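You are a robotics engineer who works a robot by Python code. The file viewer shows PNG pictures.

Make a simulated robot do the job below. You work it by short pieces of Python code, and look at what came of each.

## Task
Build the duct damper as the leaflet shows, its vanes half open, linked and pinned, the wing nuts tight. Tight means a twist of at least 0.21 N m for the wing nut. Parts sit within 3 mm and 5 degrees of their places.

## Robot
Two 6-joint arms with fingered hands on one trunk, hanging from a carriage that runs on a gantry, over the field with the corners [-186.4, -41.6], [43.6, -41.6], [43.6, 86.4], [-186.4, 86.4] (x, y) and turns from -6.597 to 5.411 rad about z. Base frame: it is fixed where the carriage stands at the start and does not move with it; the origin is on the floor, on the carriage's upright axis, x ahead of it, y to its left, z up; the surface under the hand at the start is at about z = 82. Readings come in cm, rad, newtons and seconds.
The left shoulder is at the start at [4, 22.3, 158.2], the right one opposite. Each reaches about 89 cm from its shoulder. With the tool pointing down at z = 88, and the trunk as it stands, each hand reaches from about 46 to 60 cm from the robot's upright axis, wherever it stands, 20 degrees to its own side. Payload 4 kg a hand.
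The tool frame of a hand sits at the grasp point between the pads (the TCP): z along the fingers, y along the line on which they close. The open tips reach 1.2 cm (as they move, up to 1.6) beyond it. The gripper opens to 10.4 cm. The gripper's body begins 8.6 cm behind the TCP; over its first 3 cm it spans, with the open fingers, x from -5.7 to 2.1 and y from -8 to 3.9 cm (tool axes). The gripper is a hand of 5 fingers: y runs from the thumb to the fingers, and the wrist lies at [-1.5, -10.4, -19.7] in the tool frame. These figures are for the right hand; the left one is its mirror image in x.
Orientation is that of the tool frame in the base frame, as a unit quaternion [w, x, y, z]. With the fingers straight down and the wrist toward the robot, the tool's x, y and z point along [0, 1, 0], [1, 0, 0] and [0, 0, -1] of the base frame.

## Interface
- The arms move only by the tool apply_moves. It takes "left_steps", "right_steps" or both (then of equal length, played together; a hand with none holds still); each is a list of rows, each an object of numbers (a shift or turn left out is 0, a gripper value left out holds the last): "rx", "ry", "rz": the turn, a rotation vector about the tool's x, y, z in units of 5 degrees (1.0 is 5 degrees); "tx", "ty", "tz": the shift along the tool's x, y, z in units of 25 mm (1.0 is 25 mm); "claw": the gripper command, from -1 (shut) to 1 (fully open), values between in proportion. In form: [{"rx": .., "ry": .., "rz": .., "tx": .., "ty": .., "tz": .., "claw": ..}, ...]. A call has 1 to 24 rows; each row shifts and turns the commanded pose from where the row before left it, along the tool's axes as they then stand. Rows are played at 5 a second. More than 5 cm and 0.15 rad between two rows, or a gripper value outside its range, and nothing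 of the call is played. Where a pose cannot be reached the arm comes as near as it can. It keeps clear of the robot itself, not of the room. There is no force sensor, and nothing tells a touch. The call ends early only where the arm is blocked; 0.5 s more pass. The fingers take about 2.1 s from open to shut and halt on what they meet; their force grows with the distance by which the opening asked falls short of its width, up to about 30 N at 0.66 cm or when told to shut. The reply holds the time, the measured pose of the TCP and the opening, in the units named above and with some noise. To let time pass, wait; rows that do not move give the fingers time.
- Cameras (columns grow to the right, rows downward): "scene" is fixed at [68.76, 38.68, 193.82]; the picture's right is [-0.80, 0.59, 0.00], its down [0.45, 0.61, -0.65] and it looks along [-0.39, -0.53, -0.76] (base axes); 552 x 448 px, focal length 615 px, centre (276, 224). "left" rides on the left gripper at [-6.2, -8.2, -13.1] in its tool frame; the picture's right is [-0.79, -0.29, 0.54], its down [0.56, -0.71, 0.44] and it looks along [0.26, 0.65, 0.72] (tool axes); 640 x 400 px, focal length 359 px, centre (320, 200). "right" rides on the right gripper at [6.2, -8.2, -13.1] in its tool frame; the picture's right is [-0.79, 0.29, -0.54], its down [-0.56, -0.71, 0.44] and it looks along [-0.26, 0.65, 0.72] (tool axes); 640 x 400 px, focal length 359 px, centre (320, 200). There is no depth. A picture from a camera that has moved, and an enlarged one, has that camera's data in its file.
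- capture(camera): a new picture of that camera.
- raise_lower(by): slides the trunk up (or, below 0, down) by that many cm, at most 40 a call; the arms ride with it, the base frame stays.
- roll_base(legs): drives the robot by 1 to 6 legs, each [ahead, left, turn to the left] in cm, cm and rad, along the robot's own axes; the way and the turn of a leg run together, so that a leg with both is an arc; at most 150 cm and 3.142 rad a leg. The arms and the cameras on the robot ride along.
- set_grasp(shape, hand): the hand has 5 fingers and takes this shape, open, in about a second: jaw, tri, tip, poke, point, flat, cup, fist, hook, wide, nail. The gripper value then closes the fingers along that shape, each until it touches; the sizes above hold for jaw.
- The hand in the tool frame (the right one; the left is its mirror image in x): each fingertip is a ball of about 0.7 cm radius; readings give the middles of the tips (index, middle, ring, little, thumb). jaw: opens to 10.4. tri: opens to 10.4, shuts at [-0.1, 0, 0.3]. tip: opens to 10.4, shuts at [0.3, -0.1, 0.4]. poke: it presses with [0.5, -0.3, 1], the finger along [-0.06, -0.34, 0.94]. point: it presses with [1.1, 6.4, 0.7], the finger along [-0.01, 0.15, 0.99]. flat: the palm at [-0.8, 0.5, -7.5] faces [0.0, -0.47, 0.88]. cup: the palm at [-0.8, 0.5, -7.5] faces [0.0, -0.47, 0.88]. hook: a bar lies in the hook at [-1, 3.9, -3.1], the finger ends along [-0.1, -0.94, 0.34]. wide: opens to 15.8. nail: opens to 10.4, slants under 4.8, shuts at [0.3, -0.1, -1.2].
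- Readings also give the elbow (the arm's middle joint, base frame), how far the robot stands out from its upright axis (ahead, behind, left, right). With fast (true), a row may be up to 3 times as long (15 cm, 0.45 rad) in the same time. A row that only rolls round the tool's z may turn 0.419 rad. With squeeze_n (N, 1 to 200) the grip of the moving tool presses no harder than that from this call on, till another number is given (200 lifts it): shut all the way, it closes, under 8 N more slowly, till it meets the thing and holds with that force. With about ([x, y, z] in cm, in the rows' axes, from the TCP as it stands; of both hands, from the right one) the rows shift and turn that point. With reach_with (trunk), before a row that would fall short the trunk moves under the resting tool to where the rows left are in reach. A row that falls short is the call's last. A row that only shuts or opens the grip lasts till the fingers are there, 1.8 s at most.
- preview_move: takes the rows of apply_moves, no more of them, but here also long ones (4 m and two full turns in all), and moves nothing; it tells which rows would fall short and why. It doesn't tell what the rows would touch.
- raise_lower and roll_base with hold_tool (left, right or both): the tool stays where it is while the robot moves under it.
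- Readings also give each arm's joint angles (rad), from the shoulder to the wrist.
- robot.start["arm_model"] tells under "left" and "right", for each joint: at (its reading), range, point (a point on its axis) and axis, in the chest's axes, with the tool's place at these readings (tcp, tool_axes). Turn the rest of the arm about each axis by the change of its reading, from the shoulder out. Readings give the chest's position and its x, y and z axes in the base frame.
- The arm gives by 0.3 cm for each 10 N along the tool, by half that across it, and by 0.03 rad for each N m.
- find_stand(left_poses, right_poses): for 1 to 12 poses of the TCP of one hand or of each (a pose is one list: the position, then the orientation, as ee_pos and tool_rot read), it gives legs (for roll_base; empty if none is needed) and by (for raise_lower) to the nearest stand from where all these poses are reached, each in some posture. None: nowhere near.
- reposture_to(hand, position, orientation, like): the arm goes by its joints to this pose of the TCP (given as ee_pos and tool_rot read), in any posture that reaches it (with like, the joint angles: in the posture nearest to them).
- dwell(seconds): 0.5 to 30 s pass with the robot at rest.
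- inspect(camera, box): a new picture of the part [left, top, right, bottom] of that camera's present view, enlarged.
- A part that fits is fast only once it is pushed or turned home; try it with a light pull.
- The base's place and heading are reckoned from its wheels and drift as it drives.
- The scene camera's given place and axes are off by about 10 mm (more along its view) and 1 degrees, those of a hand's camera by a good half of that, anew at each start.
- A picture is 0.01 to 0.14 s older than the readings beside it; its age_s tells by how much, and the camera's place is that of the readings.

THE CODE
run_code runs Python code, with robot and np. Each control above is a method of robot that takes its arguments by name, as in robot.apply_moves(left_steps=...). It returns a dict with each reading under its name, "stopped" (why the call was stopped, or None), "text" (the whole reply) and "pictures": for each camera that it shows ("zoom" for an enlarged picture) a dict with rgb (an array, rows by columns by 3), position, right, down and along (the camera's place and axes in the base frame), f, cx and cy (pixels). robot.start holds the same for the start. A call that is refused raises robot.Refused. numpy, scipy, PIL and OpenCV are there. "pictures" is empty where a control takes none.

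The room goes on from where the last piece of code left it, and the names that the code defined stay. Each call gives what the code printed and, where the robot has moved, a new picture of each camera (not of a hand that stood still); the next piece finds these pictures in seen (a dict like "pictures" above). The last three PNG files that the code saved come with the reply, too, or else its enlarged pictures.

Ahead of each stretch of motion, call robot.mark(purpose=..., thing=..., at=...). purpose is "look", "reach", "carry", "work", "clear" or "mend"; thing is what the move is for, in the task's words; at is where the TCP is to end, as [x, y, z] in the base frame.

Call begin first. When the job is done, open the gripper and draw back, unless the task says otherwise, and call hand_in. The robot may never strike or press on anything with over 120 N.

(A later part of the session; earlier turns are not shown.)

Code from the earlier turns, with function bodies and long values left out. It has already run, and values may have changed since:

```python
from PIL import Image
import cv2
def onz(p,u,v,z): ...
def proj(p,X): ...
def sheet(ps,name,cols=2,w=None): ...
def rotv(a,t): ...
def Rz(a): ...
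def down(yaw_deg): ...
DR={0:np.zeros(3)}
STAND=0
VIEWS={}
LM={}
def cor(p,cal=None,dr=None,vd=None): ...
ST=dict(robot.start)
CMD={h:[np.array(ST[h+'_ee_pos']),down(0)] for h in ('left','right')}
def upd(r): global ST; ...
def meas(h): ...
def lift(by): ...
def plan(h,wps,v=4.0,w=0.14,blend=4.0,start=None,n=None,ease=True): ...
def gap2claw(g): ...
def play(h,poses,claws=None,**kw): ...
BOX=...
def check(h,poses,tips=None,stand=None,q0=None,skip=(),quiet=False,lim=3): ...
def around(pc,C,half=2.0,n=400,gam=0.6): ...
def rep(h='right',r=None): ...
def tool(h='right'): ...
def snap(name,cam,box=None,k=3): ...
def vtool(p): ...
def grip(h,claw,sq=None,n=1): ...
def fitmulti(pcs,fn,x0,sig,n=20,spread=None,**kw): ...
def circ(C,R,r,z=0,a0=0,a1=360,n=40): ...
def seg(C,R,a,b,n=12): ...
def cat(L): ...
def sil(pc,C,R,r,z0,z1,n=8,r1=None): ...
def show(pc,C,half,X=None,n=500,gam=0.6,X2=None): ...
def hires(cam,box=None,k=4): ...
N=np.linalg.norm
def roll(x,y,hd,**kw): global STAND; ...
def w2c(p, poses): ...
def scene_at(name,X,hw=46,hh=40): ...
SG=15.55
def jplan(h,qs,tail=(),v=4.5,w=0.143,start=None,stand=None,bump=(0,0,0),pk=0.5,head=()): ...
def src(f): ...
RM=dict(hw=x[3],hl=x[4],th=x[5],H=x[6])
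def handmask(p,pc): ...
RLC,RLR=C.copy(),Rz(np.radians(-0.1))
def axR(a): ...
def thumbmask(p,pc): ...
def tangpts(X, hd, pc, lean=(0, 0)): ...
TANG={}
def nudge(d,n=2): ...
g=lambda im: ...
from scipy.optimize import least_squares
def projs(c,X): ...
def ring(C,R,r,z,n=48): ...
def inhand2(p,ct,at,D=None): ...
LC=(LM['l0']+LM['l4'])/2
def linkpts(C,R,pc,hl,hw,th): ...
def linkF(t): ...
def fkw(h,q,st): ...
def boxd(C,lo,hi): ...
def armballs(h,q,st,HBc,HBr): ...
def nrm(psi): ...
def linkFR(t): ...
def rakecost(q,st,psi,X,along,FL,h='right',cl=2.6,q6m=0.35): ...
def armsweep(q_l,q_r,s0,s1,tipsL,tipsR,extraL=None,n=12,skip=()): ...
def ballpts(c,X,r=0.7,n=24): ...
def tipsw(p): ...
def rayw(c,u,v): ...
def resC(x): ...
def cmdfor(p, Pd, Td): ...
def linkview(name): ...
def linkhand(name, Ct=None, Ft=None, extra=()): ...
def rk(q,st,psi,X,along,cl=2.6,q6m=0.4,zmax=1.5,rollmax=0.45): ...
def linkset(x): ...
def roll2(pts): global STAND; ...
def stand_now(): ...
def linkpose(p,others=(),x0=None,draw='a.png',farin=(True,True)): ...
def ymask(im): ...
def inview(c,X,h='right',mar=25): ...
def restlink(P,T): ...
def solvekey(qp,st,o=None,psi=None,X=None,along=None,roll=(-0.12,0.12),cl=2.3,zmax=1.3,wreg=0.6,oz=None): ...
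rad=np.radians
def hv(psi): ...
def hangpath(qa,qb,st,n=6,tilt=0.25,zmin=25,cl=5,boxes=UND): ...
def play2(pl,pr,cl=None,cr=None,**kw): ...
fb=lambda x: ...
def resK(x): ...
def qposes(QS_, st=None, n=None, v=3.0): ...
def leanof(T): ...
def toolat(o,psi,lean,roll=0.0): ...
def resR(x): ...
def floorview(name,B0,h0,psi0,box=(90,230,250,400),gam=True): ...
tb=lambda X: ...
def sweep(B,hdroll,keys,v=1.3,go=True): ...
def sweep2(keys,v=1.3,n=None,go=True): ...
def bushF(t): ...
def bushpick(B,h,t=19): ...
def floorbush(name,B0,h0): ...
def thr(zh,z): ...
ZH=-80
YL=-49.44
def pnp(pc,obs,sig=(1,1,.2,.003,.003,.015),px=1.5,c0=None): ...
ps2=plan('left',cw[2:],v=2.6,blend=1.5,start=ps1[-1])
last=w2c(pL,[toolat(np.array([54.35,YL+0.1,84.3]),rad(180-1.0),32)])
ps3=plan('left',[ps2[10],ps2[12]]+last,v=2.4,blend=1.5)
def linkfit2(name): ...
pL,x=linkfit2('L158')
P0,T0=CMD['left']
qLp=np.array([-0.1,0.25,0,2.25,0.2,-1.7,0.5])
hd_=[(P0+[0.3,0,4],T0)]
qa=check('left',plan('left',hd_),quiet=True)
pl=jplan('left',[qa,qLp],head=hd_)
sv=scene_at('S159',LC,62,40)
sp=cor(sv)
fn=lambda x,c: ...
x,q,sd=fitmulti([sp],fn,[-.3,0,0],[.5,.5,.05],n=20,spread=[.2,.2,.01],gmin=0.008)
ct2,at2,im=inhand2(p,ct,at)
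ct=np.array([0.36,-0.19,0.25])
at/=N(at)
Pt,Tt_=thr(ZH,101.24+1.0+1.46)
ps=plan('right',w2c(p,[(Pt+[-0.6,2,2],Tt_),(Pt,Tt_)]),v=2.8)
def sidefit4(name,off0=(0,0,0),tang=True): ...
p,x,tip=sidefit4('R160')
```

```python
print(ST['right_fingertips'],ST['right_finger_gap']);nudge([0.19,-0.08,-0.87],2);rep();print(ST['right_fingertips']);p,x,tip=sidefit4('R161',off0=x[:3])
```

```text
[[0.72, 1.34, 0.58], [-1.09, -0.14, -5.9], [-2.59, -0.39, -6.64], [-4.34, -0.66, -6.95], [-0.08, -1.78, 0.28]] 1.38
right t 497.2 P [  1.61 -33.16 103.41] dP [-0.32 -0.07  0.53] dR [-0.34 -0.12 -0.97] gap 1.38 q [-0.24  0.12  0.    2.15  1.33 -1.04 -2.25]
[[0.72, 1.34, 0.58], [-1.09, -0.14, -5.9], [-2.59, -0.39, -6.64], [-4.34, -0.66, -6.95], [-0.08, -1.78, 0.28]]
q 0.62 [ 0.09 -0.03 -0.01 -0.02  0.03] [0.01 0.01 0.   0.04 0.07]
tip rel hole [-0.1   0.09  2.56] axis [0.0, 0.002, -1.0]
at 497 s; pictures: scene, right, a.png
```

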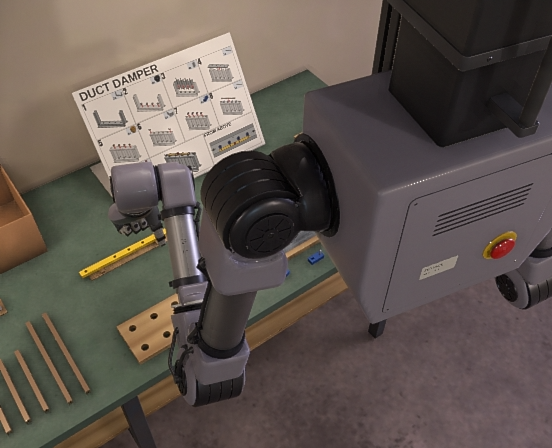

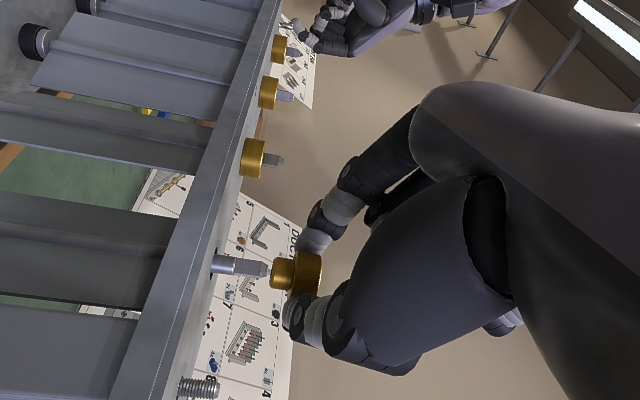

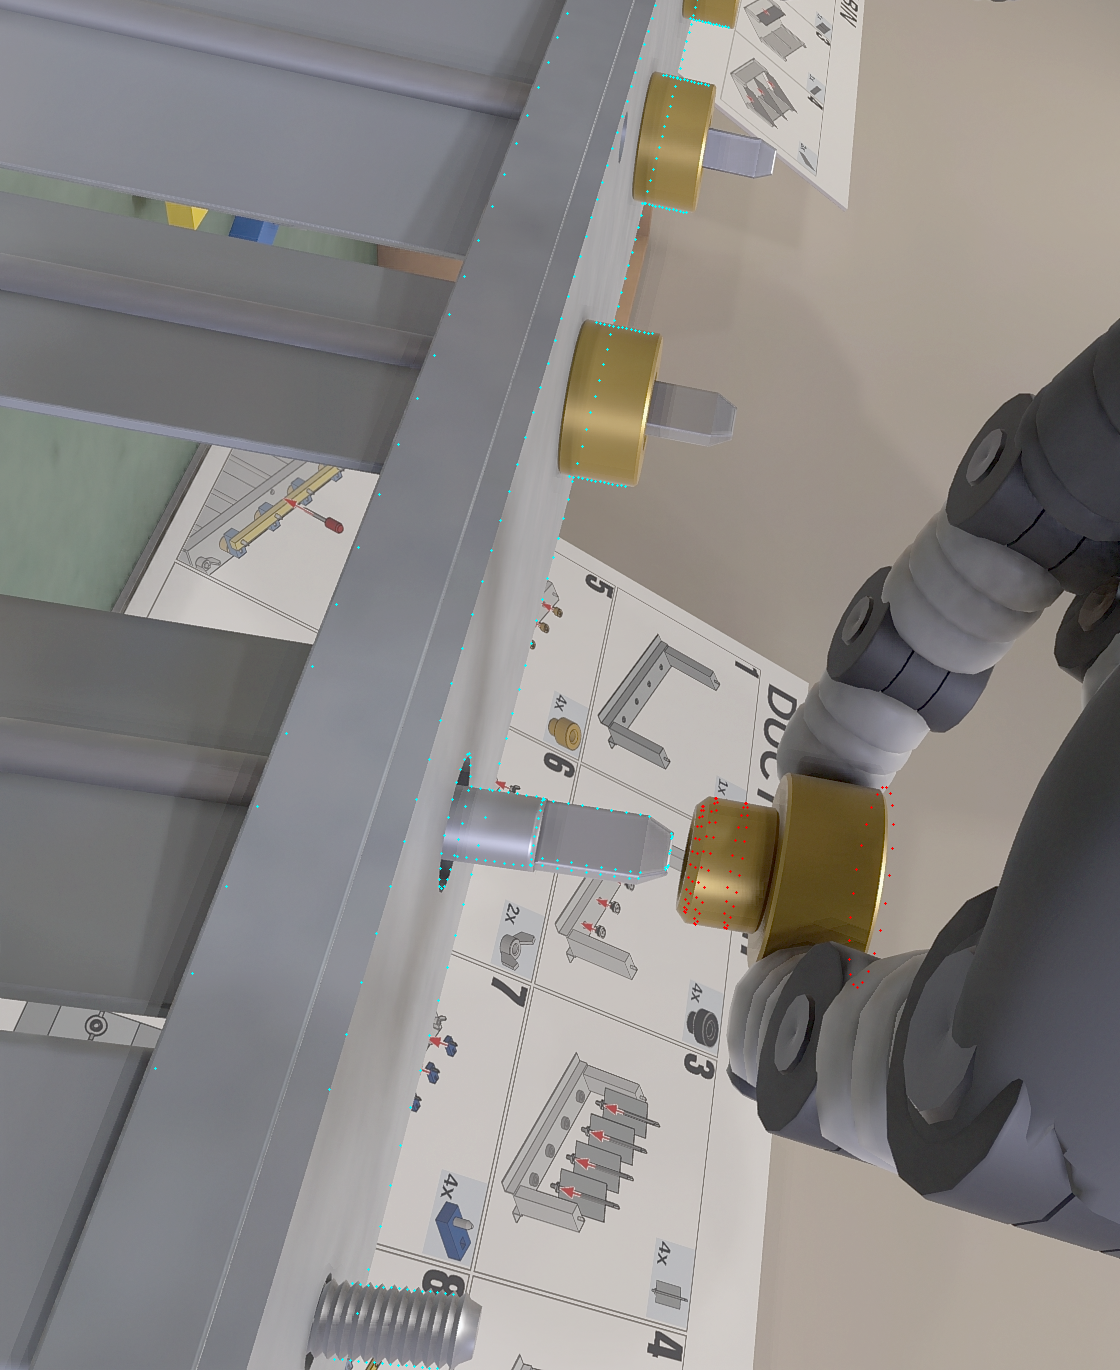

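```python
nudge([0.06,-0.03,-0.95],3);rep();print(ST['right_fingertips']);p,x,tip=sidefit4('R162',off0=x[:3],tang=False)
```

```text
right t 498.0 P [  1.68 -33.27 102.42] dP [-0.31 -0.15  0.49] dR [-0.36 -0.11 -0.93] gap 1.38 q [-0.24  0.11  0.    2.12  1.34 -1.04 -2.28]
[[0.72, 1.34, 0.58], [-1.09, -0.14, -5.9], [-2.59, -0.39, -6.64], [-4.34, -0.66, -6.95], [-0.08, -1.78, 0.28]]
q 0.62 [ 0.14 -0.1  -0.05  0.    0.05] [0.01 0.01 0.   0.1  0.1 ]
tip rel hole [-0.08  0.05  1.61] axis [0.0, 0.002, -1.0]
at 498 s; pictures: scene, right, a.png
```

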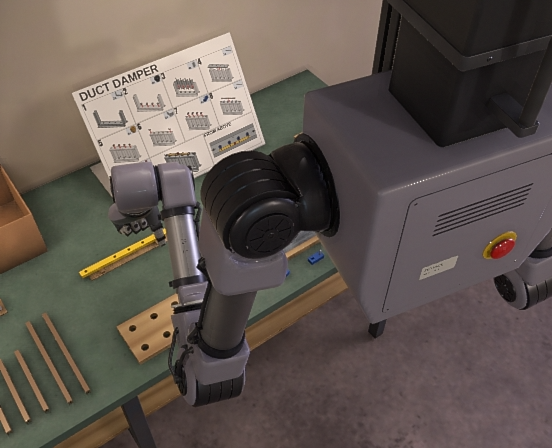

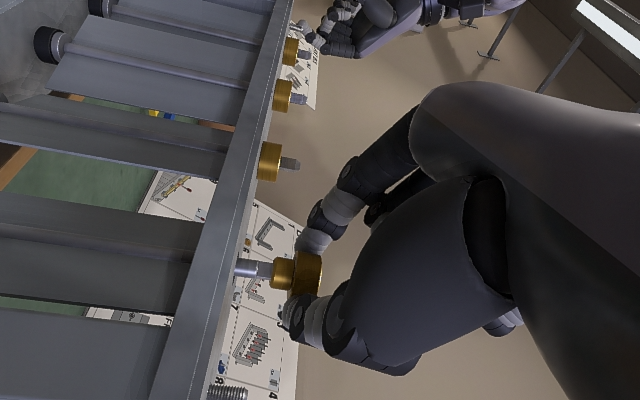

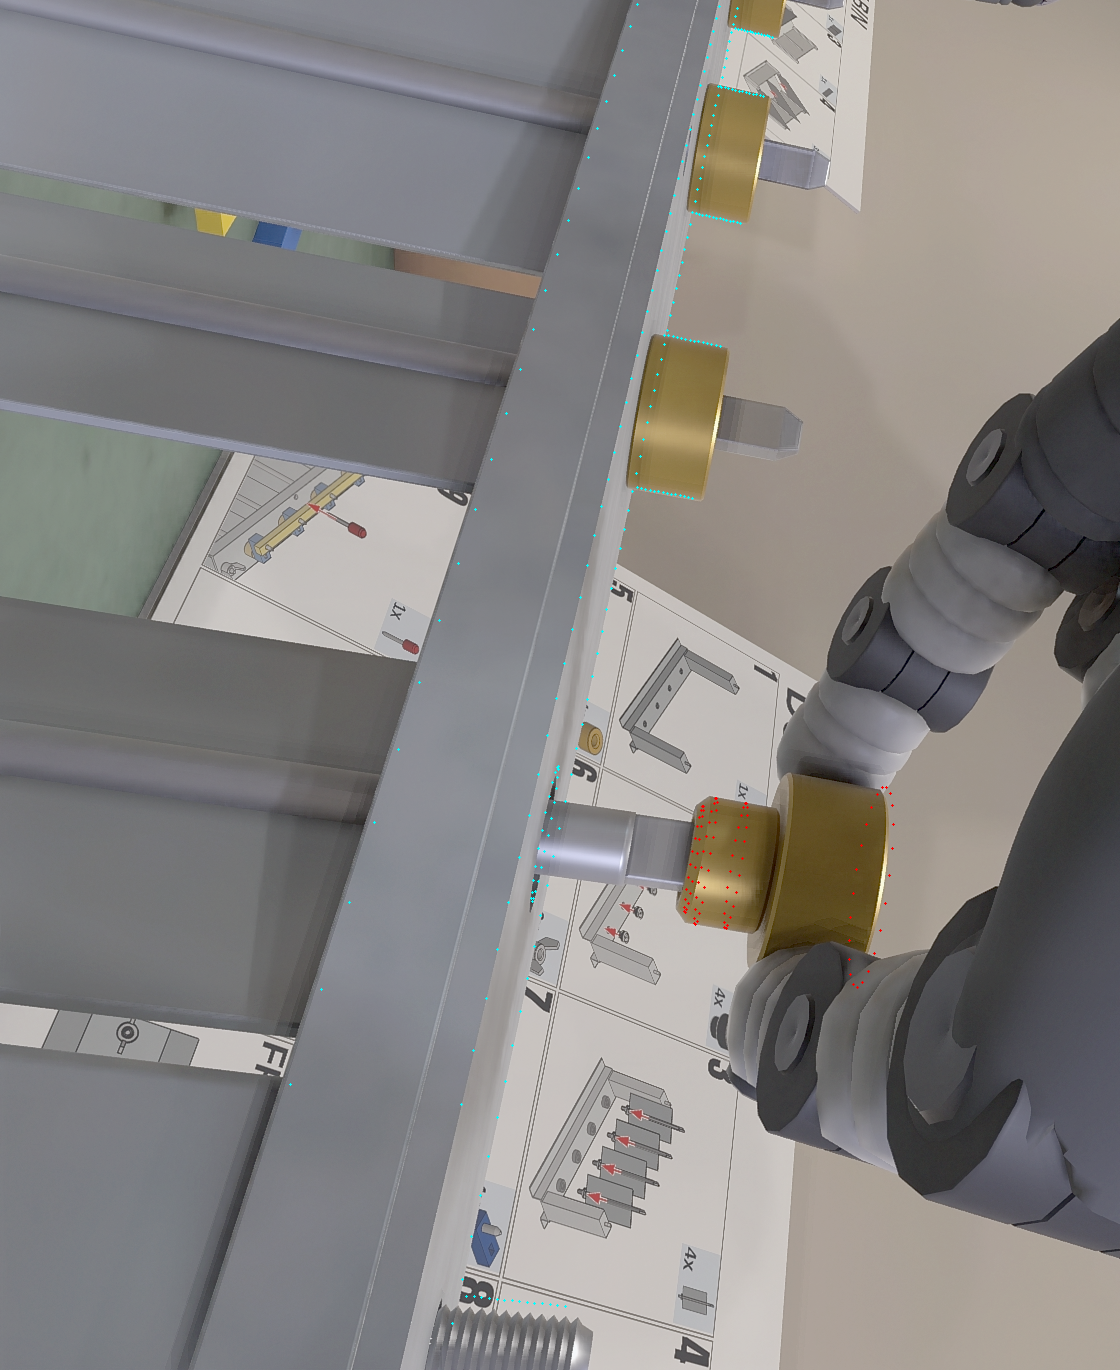

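```python
nudge([0.04,-0.02,-1.35],3);nudge([0,0,-0.5],2);rep();p,x,tip=sidefit4('R163',off0=x[:3],tang=False)
```

```text
right t 500.1 P [  1.7  -33.27 100.61] dP [-0.33 -0.13  0.53] dR [-0.31 -0.09 -0.95] gap 1.38 q [-0.24  0.11  0.    2.07  1.37 -1.03 -2.34]
q 0.64 [ 0.13 -0.14 -0.02  0.    0.05] [0.01 0.01 0.   0.1  0.1 ]
tip rel hole [-0.04  0.09 -0.23] axis [-0.0, 0.003, -1.0]
at 500 s; pictures: scene, right, a.png
```

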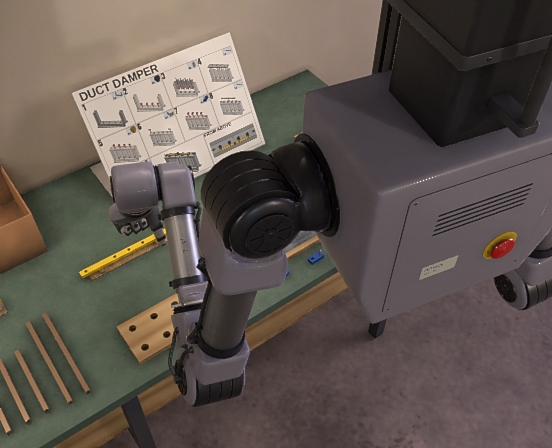

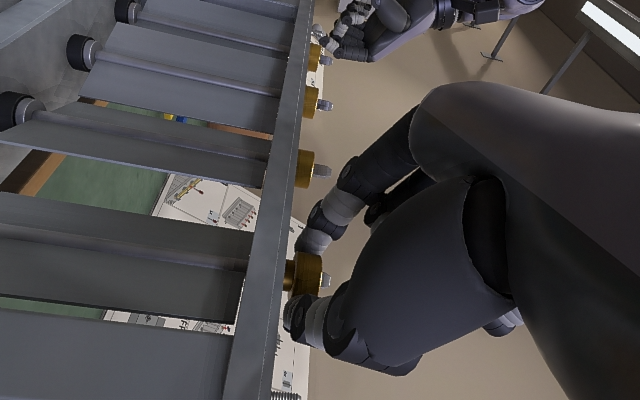

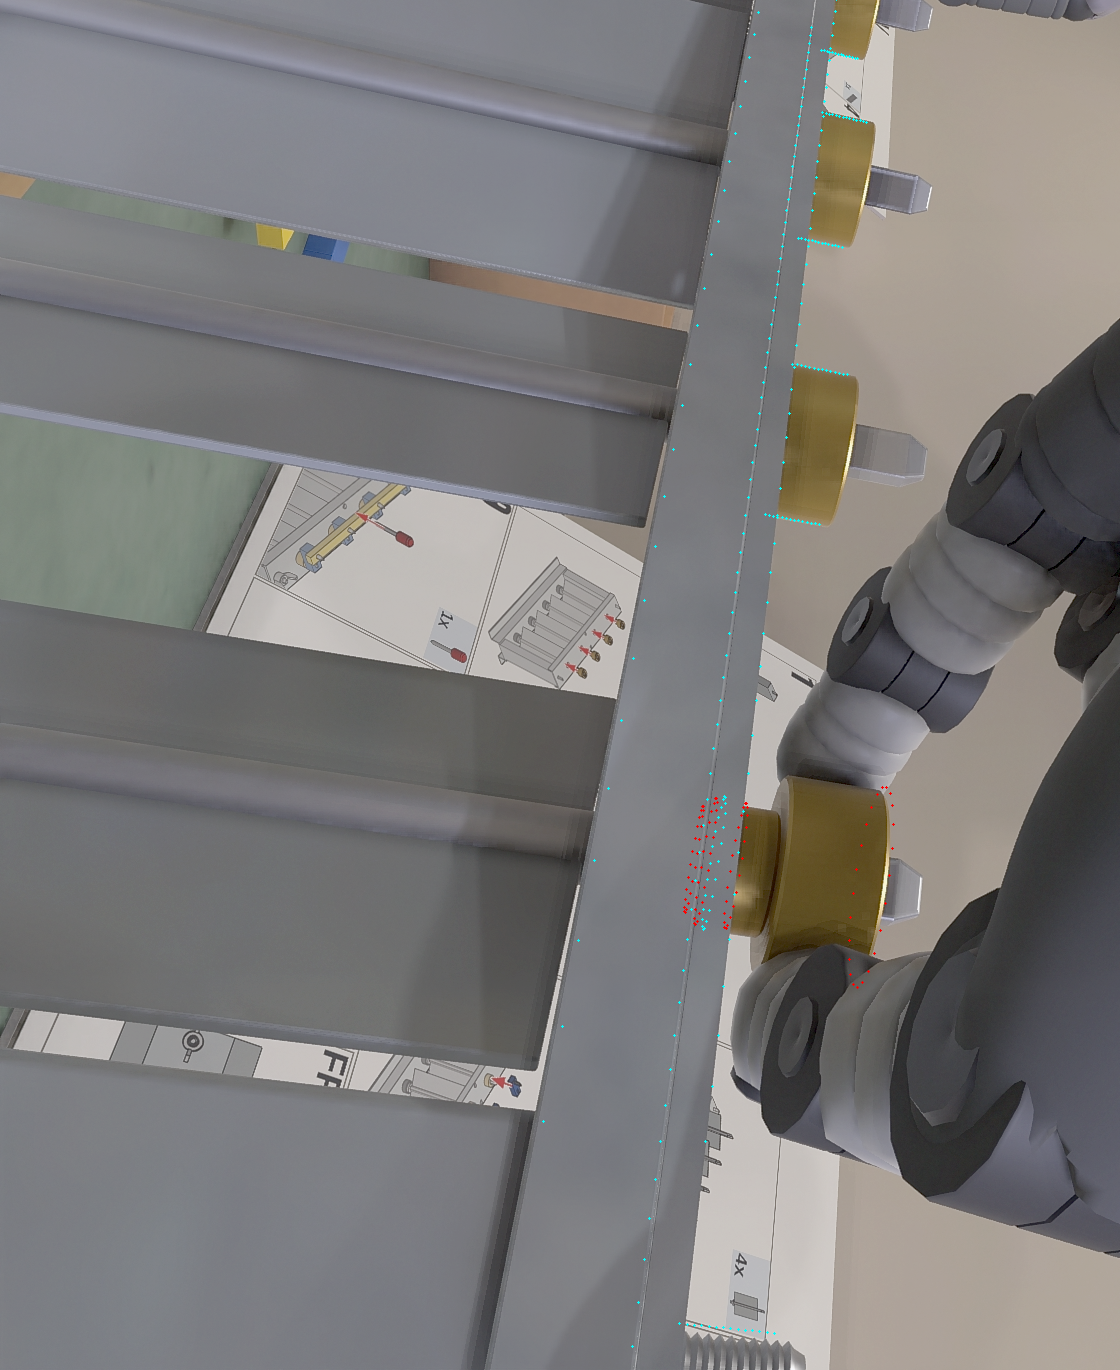

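```python
robot.mark(purpose='clear',thing='brass bush',at=[0.0,-26.0,107.0])
grip('right',gap2claw(2.9));rep();p=snap('R164','right',[150,20,380,400],3);Image.fromarray(g(p['rgb'])).save('a.png')
BOX['bush4']=(LM['u4']+[-1.1,-1.1,0],LM['u4']+[1.1,1.1,1.1])
W1=np.array([5.5,-42.4,82.5]);W2=np.array([-8.4,-33.1,82.5]);ims=[]
for W in (W1,W2):
    good=[]
    for k,v in VIEWS.items():
        if v['cam']=='right':
            c=cor(v);uv=projs(c,W)[0];z=(W-c['position'])@c['along']
            if z>3 and 20<uv[0]<c['rgb'].shape[1]-20 and 20<uv[1]<c['rgb'].shape[0]-20 and not handmask(v,c)(uv[None])[0]: good.append((round(z/c['f']*1000),k))
    print(sorted(good)[:30])
    for k in (['R69','R70','R71','R105','R106'] if W is W1 else ['R52','R53','R54','R55','R69']):
        im=show(cor(VIEWS[k]),W,2.4,None,320);cv2.putText(im,k,(3,14),0,0.5,(255,0,0));ims.append(im)
sheet(ims,'b.png',cols=5)
```

```text
right t 501.8 P [  1.73 -33.27 100.62] dP [-0.31 -0.13  0.54] dR [-0.3  -0.1  -0.95] gap 2.6 q [-0.24  0.11  0.    2.07  1.37 -1.03 -2.34]
[(17, 'R71'), (18, 'R70'), (20, 'R72'), (23, 'R48'), (24, 'R100c'), (24, 'R101'), (24, 'R102'), (24, 'R103'), (24, 'R104'), (24, 'R47'), (24, 'R69'), (25, 'R100a'), (25, 'R100b'), (26, 'R98'), (26, 'R99'), (30, 'R33'), (34, 'R106'), (35, 'R64'), (37, 'R50'), (39, 'R32'), (51, 'R105')]
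[(13, 'R9b'), (14, 'R53'), (14, 'R54'), (17, 'R52'), (22, 'R55'), (24, 'R29'), (25, 'R30'), (25, 'R31'), (25, 'R69'), (27, 'R23'), (28, 'R26'), (29, 'R20'), (30, 'R50'), (31, 'R19')]
at 502 s; pictures: scene, right, a.png, b.png
```

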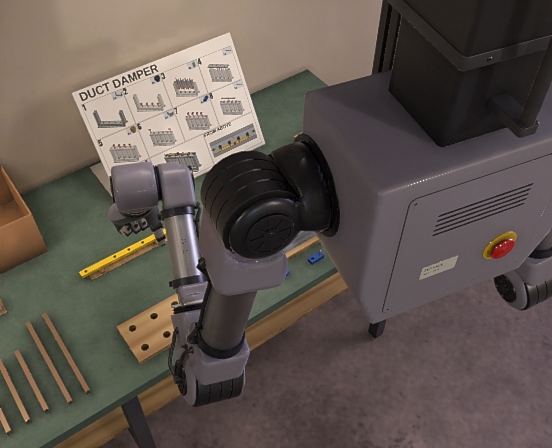

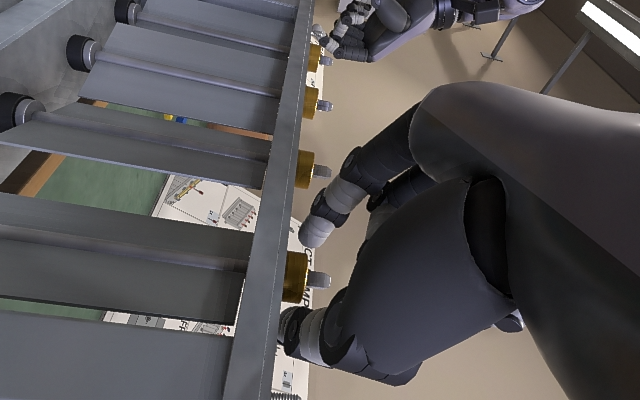

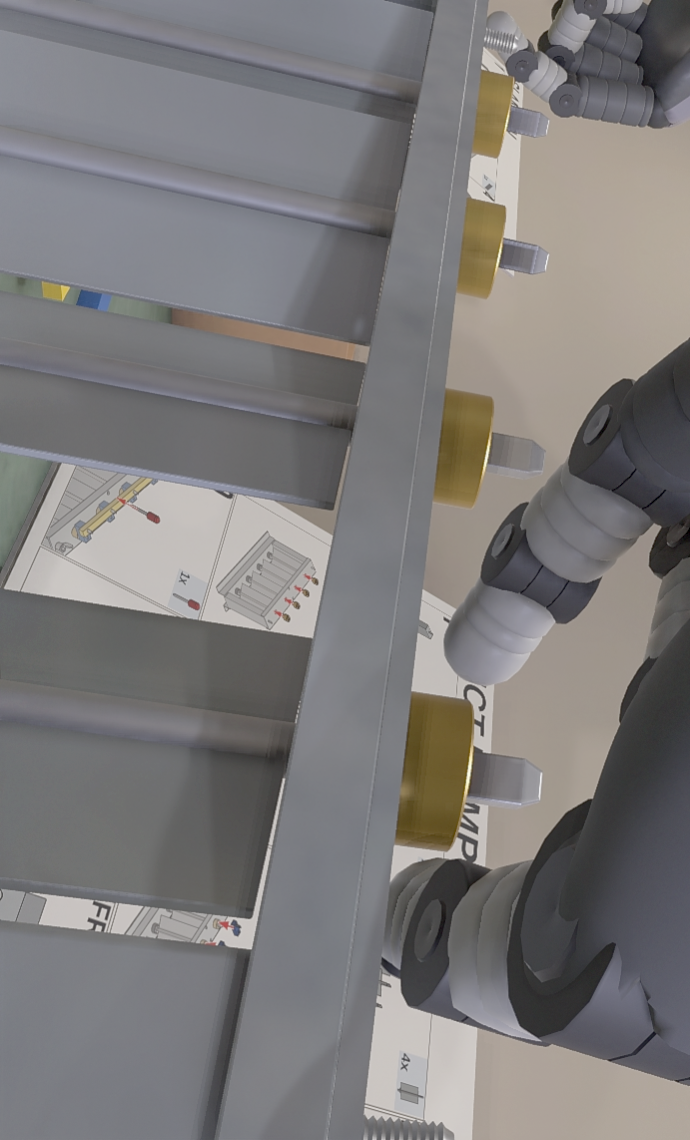

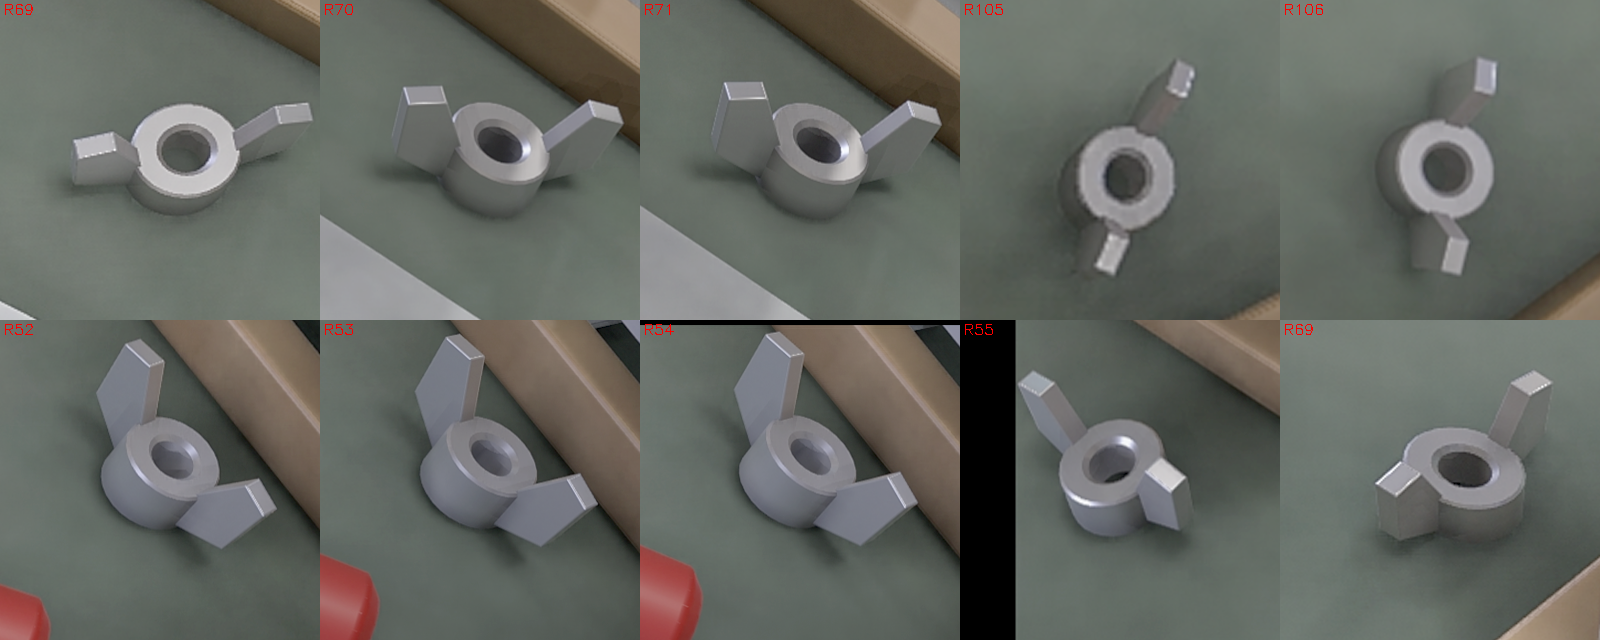

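```python
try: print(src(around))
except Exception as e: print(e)
def crop2ray(vn,W,u,v,half=2.4,n=320):
    c=around(cor(VIEWS[vn]),W,half,n);c=c if isinstance(c,dict) else c[0];return c['position'],rayw(c,u,v)
a_=around(cor(VIEWS['R69']),W1,2.4,320);print(type(a_),[type(i) for i in a_] if not isinstance(a_,dict) else a_.keys())
ims=[]
for W,ks in ((W1,['R69','R70','R106']),(W2,['R52','R55','R69'])):
    for k in ks:
        im=show(cor(VIEWS[k]),W,2.4,None,600);cv2.putText(im,k,(3,14),0,0.5,(255,0,0));ims.append(im)
sheet(ims,'a.png',cols=3)
```

```text
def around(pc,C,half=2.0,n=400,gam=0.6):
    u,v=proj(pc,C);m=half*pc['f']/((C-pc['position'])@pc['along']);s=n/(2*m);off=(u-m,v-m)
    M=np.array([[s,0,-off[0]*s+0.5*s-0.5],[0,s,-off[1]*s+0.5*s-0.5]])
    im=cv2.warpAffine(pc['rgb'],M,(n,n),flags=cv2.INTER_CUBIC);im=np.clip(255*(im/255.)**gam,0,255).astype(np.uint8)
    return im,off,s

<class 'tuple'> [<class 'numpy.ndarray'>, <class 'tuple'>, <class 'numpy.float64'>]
at 502 s; pictures: a.png
```

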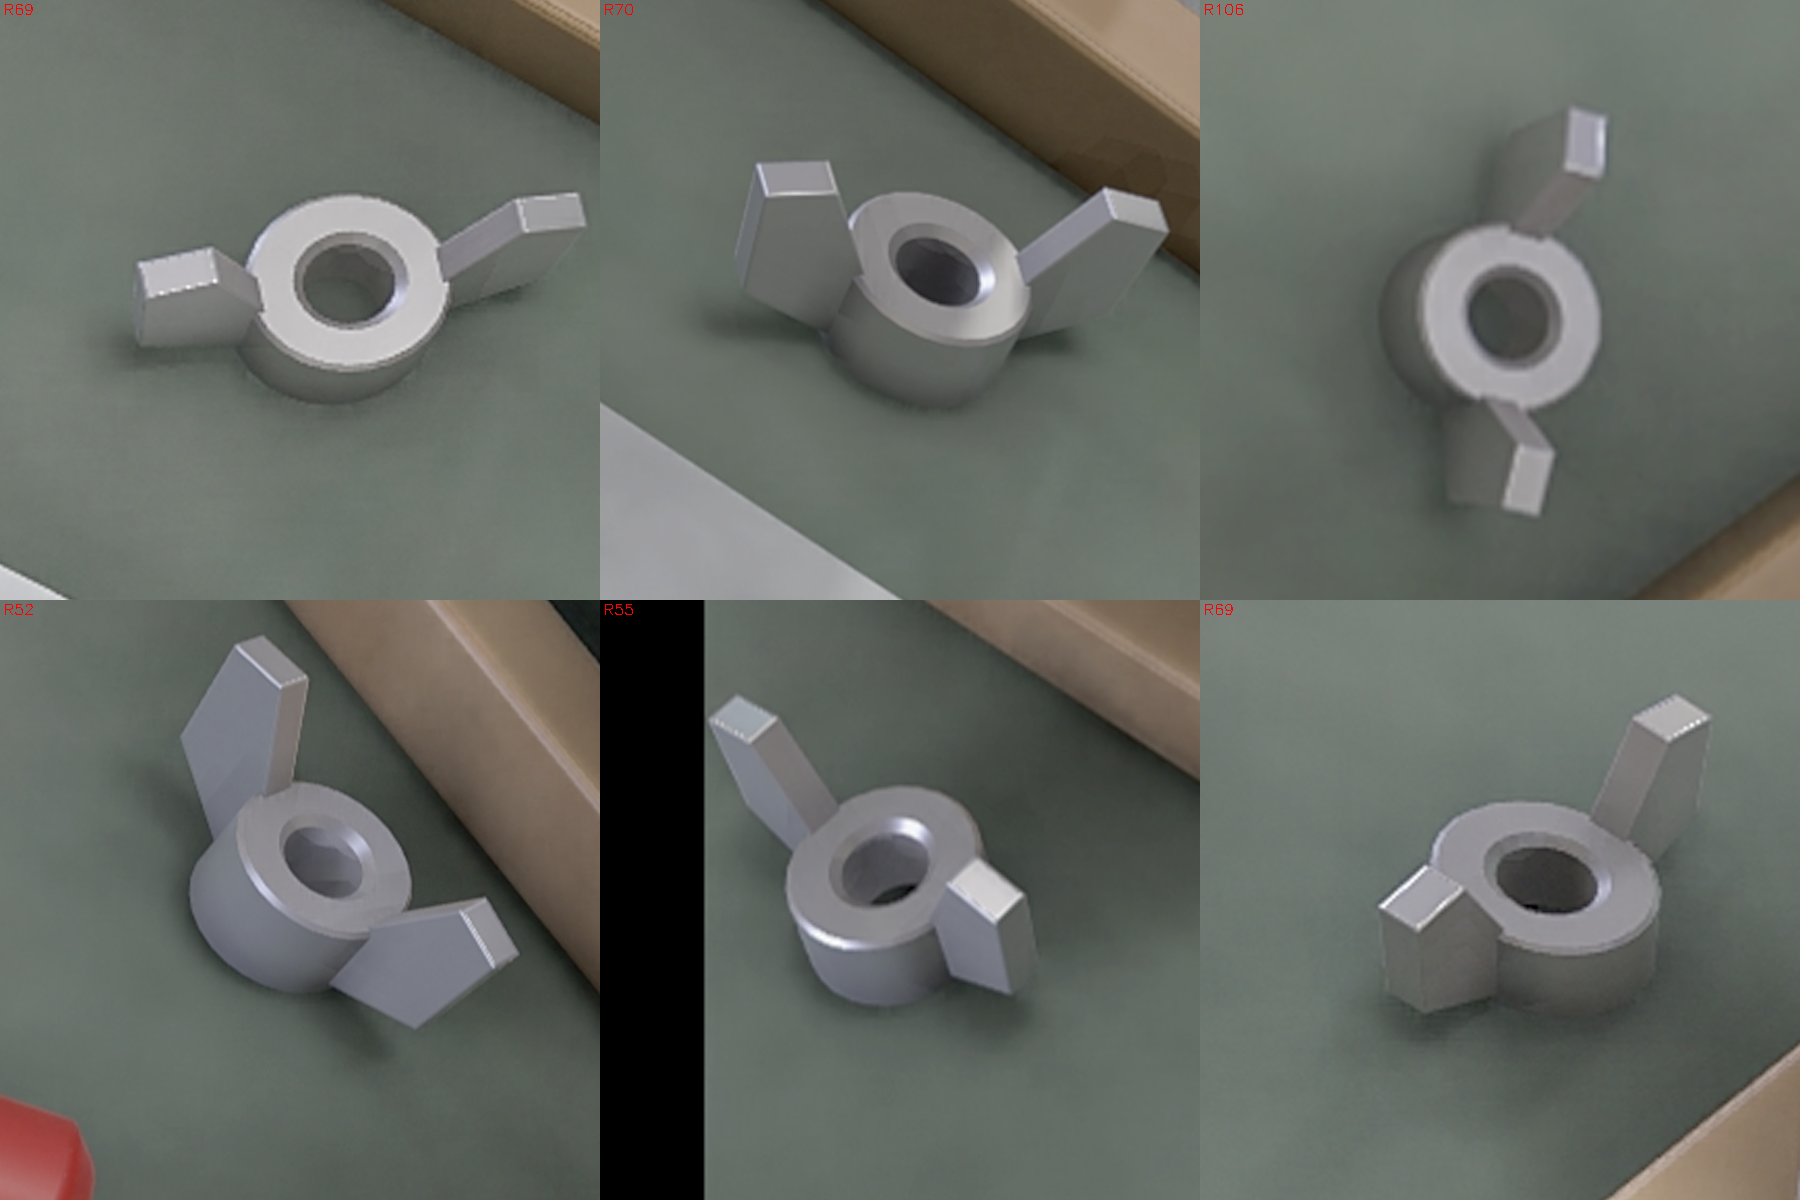

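```python
def uvof(vn,W,u,v,half=2.4,n=600):
    c=cor(VIEWS[vn]);im,off,s=around(c,W,half,n);return c,np.array([off[0]+u/s,off[1]+v/s])
# per view: hub top centre, then for the two wings: outer-top mid, inner-top mid; near-side lower outer corners
O={(1,'R69'):dict(c=(350,281),o=[(141,280),(582,210)],i=[(216,266),(519,216)],l=[(141,345),(557,281)]),
   (1,'R70'):dict(c=(340,265),o=[(160,179),(563,216)],i=[(232,178),(510,204)],l=[(143,289),(510,312)]),
   (1,'R106'):dict(c=(313,316),o=[(389,112),(321,513)],i=[(383,172),(334,449)],l=[]),
   (2,'R52'):dict(c=(328,257),o=[(250,41),(507,360)],i=[(294,82),(474,306)],l=[(181,137),(415,427)]),
   (2,'R55'):dict(c=(284,261),o=[(124,108),(411,309)],i=[(163,130),(362,271)],l=[]),
   (2,'R69'):dict(c=(347,271),o=[(494,107),(199,319)],i=[(452,130),(247,276)],l=[(498,197),(223,412)])}
WW={1:W1,2:W2};keys=list(O)
def resN(x):
    hh,ro,ri,zt,zl,tw=x[:6];r=[]
    for j,(k,vn) in enumerate(keys):
        C=np.r_[x[4+3*k-1:4+3*k+1],82.0] if 0 else np.r_[x[3+3*k],x[4+3*k],82.0];R=Rz(x[5+3*k]);C=C+x[12+3*j:15+3*j];o=O[(k,vn)]
        def add(X,uv):
            c,U=uvof(vn,WW[k],*uv) if (k,vn,uv) not in UC else UC[(k,vn,uv)];UC[(k,vn,uv)]=(c,U);s=((X-c['position'])@c['along'])/c['f'];r.extend((projs(c,X)[0]-U)*s/0.02)
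        add(C+[0,0,hh],o['c']);c=UC[(k,vn,o['c'])][0];sg0=SG.get((k,vn),1)
        for w,sg in enumerate((sg0,-sg0)):
            add(C+R@[sg*ro,0,zt],o['o'][w]);add(C+R@[sg*ri,0,zt],o['i'][w])
            if o['l']: add(C+R@[sg*ro,tw*np.sign((R.T@(c['position']-C))[1]),zl],o['l'][w])
    return np.r_[r,x[12:]/np.tile([.12,.12,.06],6),(x[5]-0.15)/0.005]
UC={};SG={};h0={}
for k,vn in keys:
    o=O[(k,vn)];a,b=[onz(*( lambda c,U:(c,U[0],U[1]))(*uvof(vn,WW[k],*uv)),83.7) for uv in o['o']];h=np.arctan2(*(a-b)[[1,0]]);h0.setdefault(k,h);SG[(k,vn)]=np.sign(np.cos(h-h0[k]));print(k,vn,np.degrees(h),N(a-b))
r_=least_squares(resN,np.r_[.85,1.6,1.2,1.7,.7,.15,W1[:2],h0[1],W2[:2],h0[2],np.zeros(18)],loss='soft_l1');x=r_.x;print(x[:6],x[6:8],np.degrees(x[8]),x[9:11],np.degrees(x[11]),x[12:].reshape(6,3),np.abs(r_.fun).max())
```

```text
1 R69 -136.30205336064424 3.1831459019882242
1 R70 -135.85993906182588 3.2197267394672653
1 R106 -136.1353871620777 3.19760760168089
2 R52 90.23611630509326 3.185400005496333
2 R55 90.11607479448534 3.185798927280536
2 R69 89.88821791442462 3.155839569628871
[0.91 1.57 1.1  1.76 0.66 0.15] [  5.68 -42.25] -136.19623695095063 [ -8.26 -32.97] 90.28047431971227 [[ 0.07  0.03 -0.  ]
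 [-0.05  0.02  0.01]
 [-0.02 -0.05  0.01]
 [ 0.02 -0.03 -0.02]
 [-0.12 -0.03 -0.  ]
 [ 0.08  0.06 -0.  ]] 4.14418755234421
at 502 s; pictures: none, as the robot has not moved
```

```python
rep()
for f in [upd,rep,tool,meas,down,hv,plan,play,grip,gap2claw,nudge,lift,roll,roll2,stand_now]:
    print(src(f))
```

```text
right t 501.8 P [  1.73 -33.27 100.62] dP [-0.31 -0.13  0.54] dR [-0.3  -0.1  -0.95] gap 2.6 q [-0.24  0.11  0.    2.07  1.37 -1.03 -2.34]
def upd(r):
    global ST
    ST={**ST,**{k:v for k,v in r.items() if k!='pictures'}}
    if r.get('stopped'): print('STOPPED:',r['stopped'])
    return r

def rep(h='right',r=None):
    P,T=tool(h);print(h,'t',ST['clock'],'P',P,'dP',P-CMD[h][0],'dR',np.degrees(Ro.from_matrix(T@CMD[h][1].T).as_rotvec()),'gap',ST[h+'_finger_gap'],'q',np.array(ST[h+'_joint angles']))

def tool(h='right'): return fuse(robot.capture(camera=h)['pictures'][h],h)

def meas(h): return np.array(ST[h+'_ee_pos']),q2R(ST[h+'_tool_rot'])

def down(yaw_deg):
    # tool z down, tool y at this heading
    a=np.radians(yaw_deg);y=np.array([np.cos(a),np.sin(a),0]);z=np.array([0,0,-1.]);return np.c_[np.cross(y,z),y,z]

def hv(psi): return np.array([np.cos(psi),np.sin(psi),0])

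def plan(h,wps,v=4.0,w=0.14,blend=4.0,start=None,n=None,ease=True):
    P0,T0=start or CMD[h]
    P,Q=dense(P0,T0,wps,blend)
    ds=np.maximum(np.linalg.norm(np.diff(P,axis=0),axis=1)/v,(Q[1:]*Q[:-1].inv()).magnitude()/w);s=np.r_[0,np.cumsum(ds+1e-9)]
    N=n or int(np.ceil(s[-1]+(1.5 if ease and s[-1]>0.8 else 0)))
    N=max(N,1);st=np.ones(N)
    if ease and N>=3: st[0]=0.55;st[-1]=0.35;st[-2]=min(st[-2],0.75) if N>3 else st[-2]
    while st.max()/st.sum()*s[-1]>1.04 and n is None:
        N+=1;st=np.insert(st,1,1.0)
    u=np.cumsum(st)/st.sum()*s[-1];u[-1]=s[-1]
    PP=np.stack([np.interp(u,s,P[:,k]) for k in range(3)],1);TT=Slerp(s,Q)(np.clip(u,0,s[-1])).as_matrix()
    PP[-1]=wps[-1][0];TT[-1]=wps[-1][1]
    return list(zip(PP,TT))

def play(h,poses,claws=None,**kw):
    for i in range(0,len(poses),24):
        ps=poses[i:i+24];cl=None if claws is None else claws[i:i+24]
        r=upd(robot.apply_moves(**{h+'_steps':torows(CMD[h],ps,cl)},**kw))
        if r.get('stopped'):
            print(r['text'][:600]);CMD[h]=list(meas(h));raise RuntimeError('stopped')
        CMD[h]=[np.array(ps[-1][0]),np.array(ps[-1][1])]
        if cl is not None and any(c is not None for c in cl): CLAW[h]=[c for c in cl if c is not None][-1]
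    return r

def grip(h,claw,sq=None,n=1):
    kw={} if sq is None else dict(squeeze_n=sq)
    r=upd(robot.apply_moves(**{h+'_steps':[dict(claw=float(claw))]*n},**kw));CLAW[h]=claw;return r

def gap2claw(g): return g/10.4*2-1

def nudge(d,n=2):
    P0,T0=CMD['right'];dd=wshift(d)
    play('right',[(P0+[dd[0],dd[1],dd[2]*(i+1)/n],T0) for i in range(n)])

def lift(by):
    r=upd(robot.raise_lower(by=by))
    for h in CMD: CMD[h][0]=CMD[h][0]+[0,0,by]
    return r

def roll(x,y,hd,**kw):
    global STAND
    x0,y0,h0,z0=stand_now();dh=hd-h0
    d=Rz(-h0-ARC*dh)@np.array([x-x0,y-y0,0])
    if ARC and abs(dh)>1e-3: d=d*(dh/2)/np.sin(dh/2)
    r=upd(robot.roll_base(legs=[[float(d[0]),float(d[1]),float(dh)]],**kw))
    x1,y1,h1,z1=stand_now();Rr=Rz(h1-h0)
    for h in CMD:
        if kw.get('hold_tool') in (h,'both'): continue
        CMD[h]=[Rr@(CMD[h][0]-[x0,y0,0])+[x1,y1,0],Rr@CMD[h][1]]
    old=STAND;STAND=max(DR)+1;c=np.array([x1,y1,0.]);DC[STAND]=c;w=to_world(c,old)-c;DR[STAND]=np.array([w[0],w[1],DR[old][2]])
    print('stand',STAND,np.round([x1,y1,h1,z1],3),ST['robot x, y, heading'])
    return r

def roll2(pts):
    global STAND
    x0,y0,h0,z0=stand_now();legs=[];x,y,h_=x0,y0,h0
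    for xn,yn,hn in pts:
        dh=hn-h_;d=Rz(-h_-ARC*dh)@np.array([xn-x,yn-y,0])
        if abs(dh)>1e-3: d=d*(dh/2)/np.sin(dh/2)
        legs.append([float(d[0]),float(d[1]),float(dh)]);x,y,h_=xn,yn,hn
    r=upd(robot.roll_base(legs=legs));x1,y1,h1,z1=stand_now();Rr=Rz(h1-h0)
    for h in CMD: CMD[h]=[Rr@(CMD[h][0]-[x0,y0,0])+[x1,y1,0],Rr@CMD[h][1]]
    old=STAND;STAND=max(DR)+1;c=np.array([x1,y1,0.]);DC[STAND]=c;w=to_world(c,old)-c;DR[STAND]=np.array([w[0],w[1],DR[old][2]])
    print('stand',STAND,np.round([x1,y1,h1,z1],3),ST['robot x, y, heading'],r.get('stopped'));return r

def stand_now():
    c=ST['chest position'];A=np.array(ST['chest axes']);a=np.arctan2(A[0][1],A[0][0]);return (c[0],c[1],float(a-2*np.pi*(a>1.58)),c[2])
at 502 s; pictures: none, as the robot has not moved
```

```python
names=['S0','R0','R1','R2','R3','R4','R5','R6','R7','S3','R8','R9']
ims=[cv2.resize(VIEWS[n]['rgb'],(480,300),interpolation=cv2.INTER_AREA) for n in names]
for n in names: print(n,VIEWS[n]['rgb'].shape)
sheet(ims,'a.png',3)
```

```text
S0 (1980, 2460, 3)
R0 (1600, 1600, 3)
R1 (1480, 1680, 3)
R2 (1520, 1680, 3)
R3 (1020, 1200, 3)
R4 (800, 680, 3)
R5 (1000, 1640, 3)
R6 (528, 636, 3)
R7 (1000, 1640, 3)
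S3 (450, 552, 3)
R8 (900, 1200, 3)
R9 (480, 640, 3)
at 502 s; pictures: a.png
```

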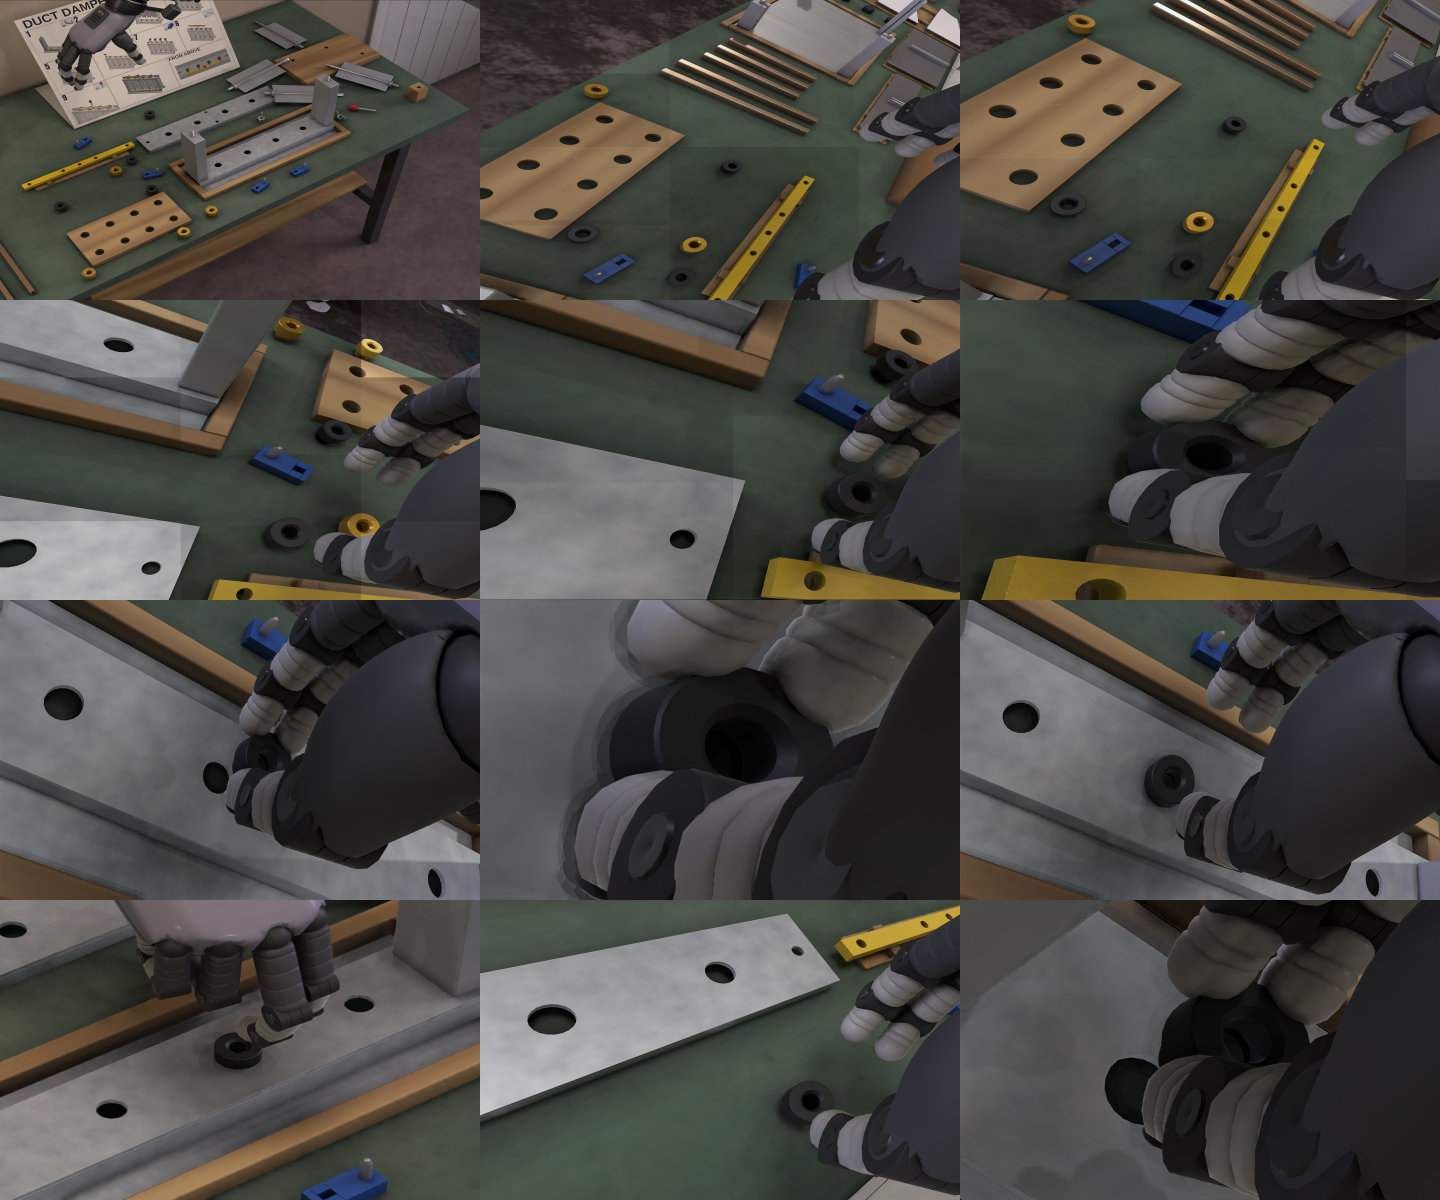

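```python
im=VIEWS['S0']['rgb'][0:900,100:1400]
Image.fromarray(g(im)).save('a.png')
W1=np.array([5.68,-42.25,82.]);W2=np.array([-8.26,-32.97,82.])
ims=[]
for W in (W1,W2):
    c=[]
    for n,p in VIEWS.items():
        pc=cor(p);d=(W+[0,0,1]-pc['position'])@pc['along']
        if d<3: continue
        u,v=proj(pc,W+[0,0,1]);H,Wd=p['rgb'].shape[:2]
        if 30<u<Wd-30 and 30<v<H-30: c.append((pc['f']/d,n))
    c.sort(reverse=True);print([(round(a),n) for a,n in c[:30]])
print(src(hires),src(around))
```

```text
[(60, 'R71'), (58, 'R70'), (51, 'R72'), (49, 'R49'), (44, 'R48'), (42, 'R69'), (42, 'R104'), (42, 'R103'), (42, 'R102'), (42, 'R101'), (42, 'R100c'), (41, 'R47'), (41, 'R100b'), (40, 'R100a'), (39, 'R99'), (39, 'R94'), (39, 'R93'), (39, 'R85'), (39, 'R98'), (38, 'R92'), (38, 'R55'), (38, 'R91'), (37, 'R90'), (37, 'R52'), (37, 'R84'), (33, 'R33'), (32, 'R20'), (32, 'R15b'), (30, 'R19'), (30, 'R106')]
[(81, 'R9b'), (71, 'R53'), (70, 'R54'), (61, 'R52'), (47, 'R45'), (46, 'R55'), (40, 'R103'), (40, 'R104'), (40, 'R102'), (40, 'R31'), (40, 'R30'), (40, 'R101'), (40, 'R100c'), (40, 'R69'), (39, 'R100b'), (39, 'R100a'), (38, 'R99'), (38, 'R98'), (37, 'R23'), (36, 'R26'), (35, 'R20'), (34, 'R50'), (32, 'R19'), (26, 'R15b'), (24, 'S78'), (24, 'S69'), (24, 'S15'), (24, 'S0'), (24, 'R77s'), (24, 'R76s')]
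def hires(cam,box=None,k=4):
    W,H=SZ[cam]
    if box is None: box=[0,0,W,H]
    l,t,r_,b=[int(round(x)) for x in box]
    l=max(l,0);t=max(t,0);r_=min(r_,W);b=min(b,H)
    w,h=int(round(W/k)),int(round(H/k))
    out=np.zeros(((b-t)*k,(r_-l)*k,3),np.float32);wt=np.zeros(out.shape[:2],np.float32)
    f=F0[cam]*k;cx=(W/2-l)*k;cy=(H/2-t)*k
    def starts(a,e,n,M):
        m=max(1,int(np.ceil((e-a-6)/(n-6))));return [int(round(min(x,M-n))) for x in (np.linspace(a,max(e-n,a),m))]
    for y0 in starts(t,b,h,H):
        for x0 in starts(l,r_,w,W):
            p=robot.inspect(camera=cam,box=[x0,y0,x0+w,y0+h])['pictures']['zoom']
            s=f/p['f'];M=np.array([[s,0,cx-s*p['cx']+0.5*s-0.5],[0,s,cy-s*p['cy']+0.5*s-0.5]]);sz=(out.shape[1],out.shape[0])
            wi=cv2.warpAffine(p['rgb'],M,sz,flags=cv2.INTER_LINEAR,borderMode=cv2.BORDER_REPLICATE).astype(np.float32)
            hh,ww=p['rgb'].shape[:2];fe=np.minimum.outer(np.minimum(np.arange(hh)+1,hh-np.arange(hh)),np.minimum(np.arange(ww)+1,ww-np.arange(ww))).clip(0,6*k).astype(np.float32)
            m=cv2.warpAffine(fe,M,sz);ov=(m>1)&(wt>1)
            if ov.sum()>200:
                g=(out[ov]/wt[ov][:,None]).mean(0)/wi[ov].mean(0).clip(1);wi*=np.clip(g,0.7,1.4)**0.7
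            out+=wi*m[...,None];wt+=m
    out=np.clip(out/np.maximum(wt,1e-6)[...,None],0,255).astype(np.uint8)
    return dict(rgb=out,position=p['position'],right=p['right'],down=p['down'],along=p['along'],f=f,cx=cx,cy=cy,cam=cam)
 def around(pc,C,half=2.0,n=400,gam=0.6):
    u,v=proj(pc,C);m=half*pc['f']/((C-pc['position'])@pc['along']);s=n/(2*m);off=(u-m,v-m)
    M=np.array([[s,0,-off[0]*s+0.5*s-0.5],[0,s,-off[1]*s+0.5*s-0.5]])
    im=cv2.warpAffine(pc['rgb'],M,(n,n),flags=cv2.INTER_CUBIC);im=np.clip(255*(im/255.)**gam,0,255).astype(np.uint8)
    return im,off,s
at 502 s; pictures: a.png
```

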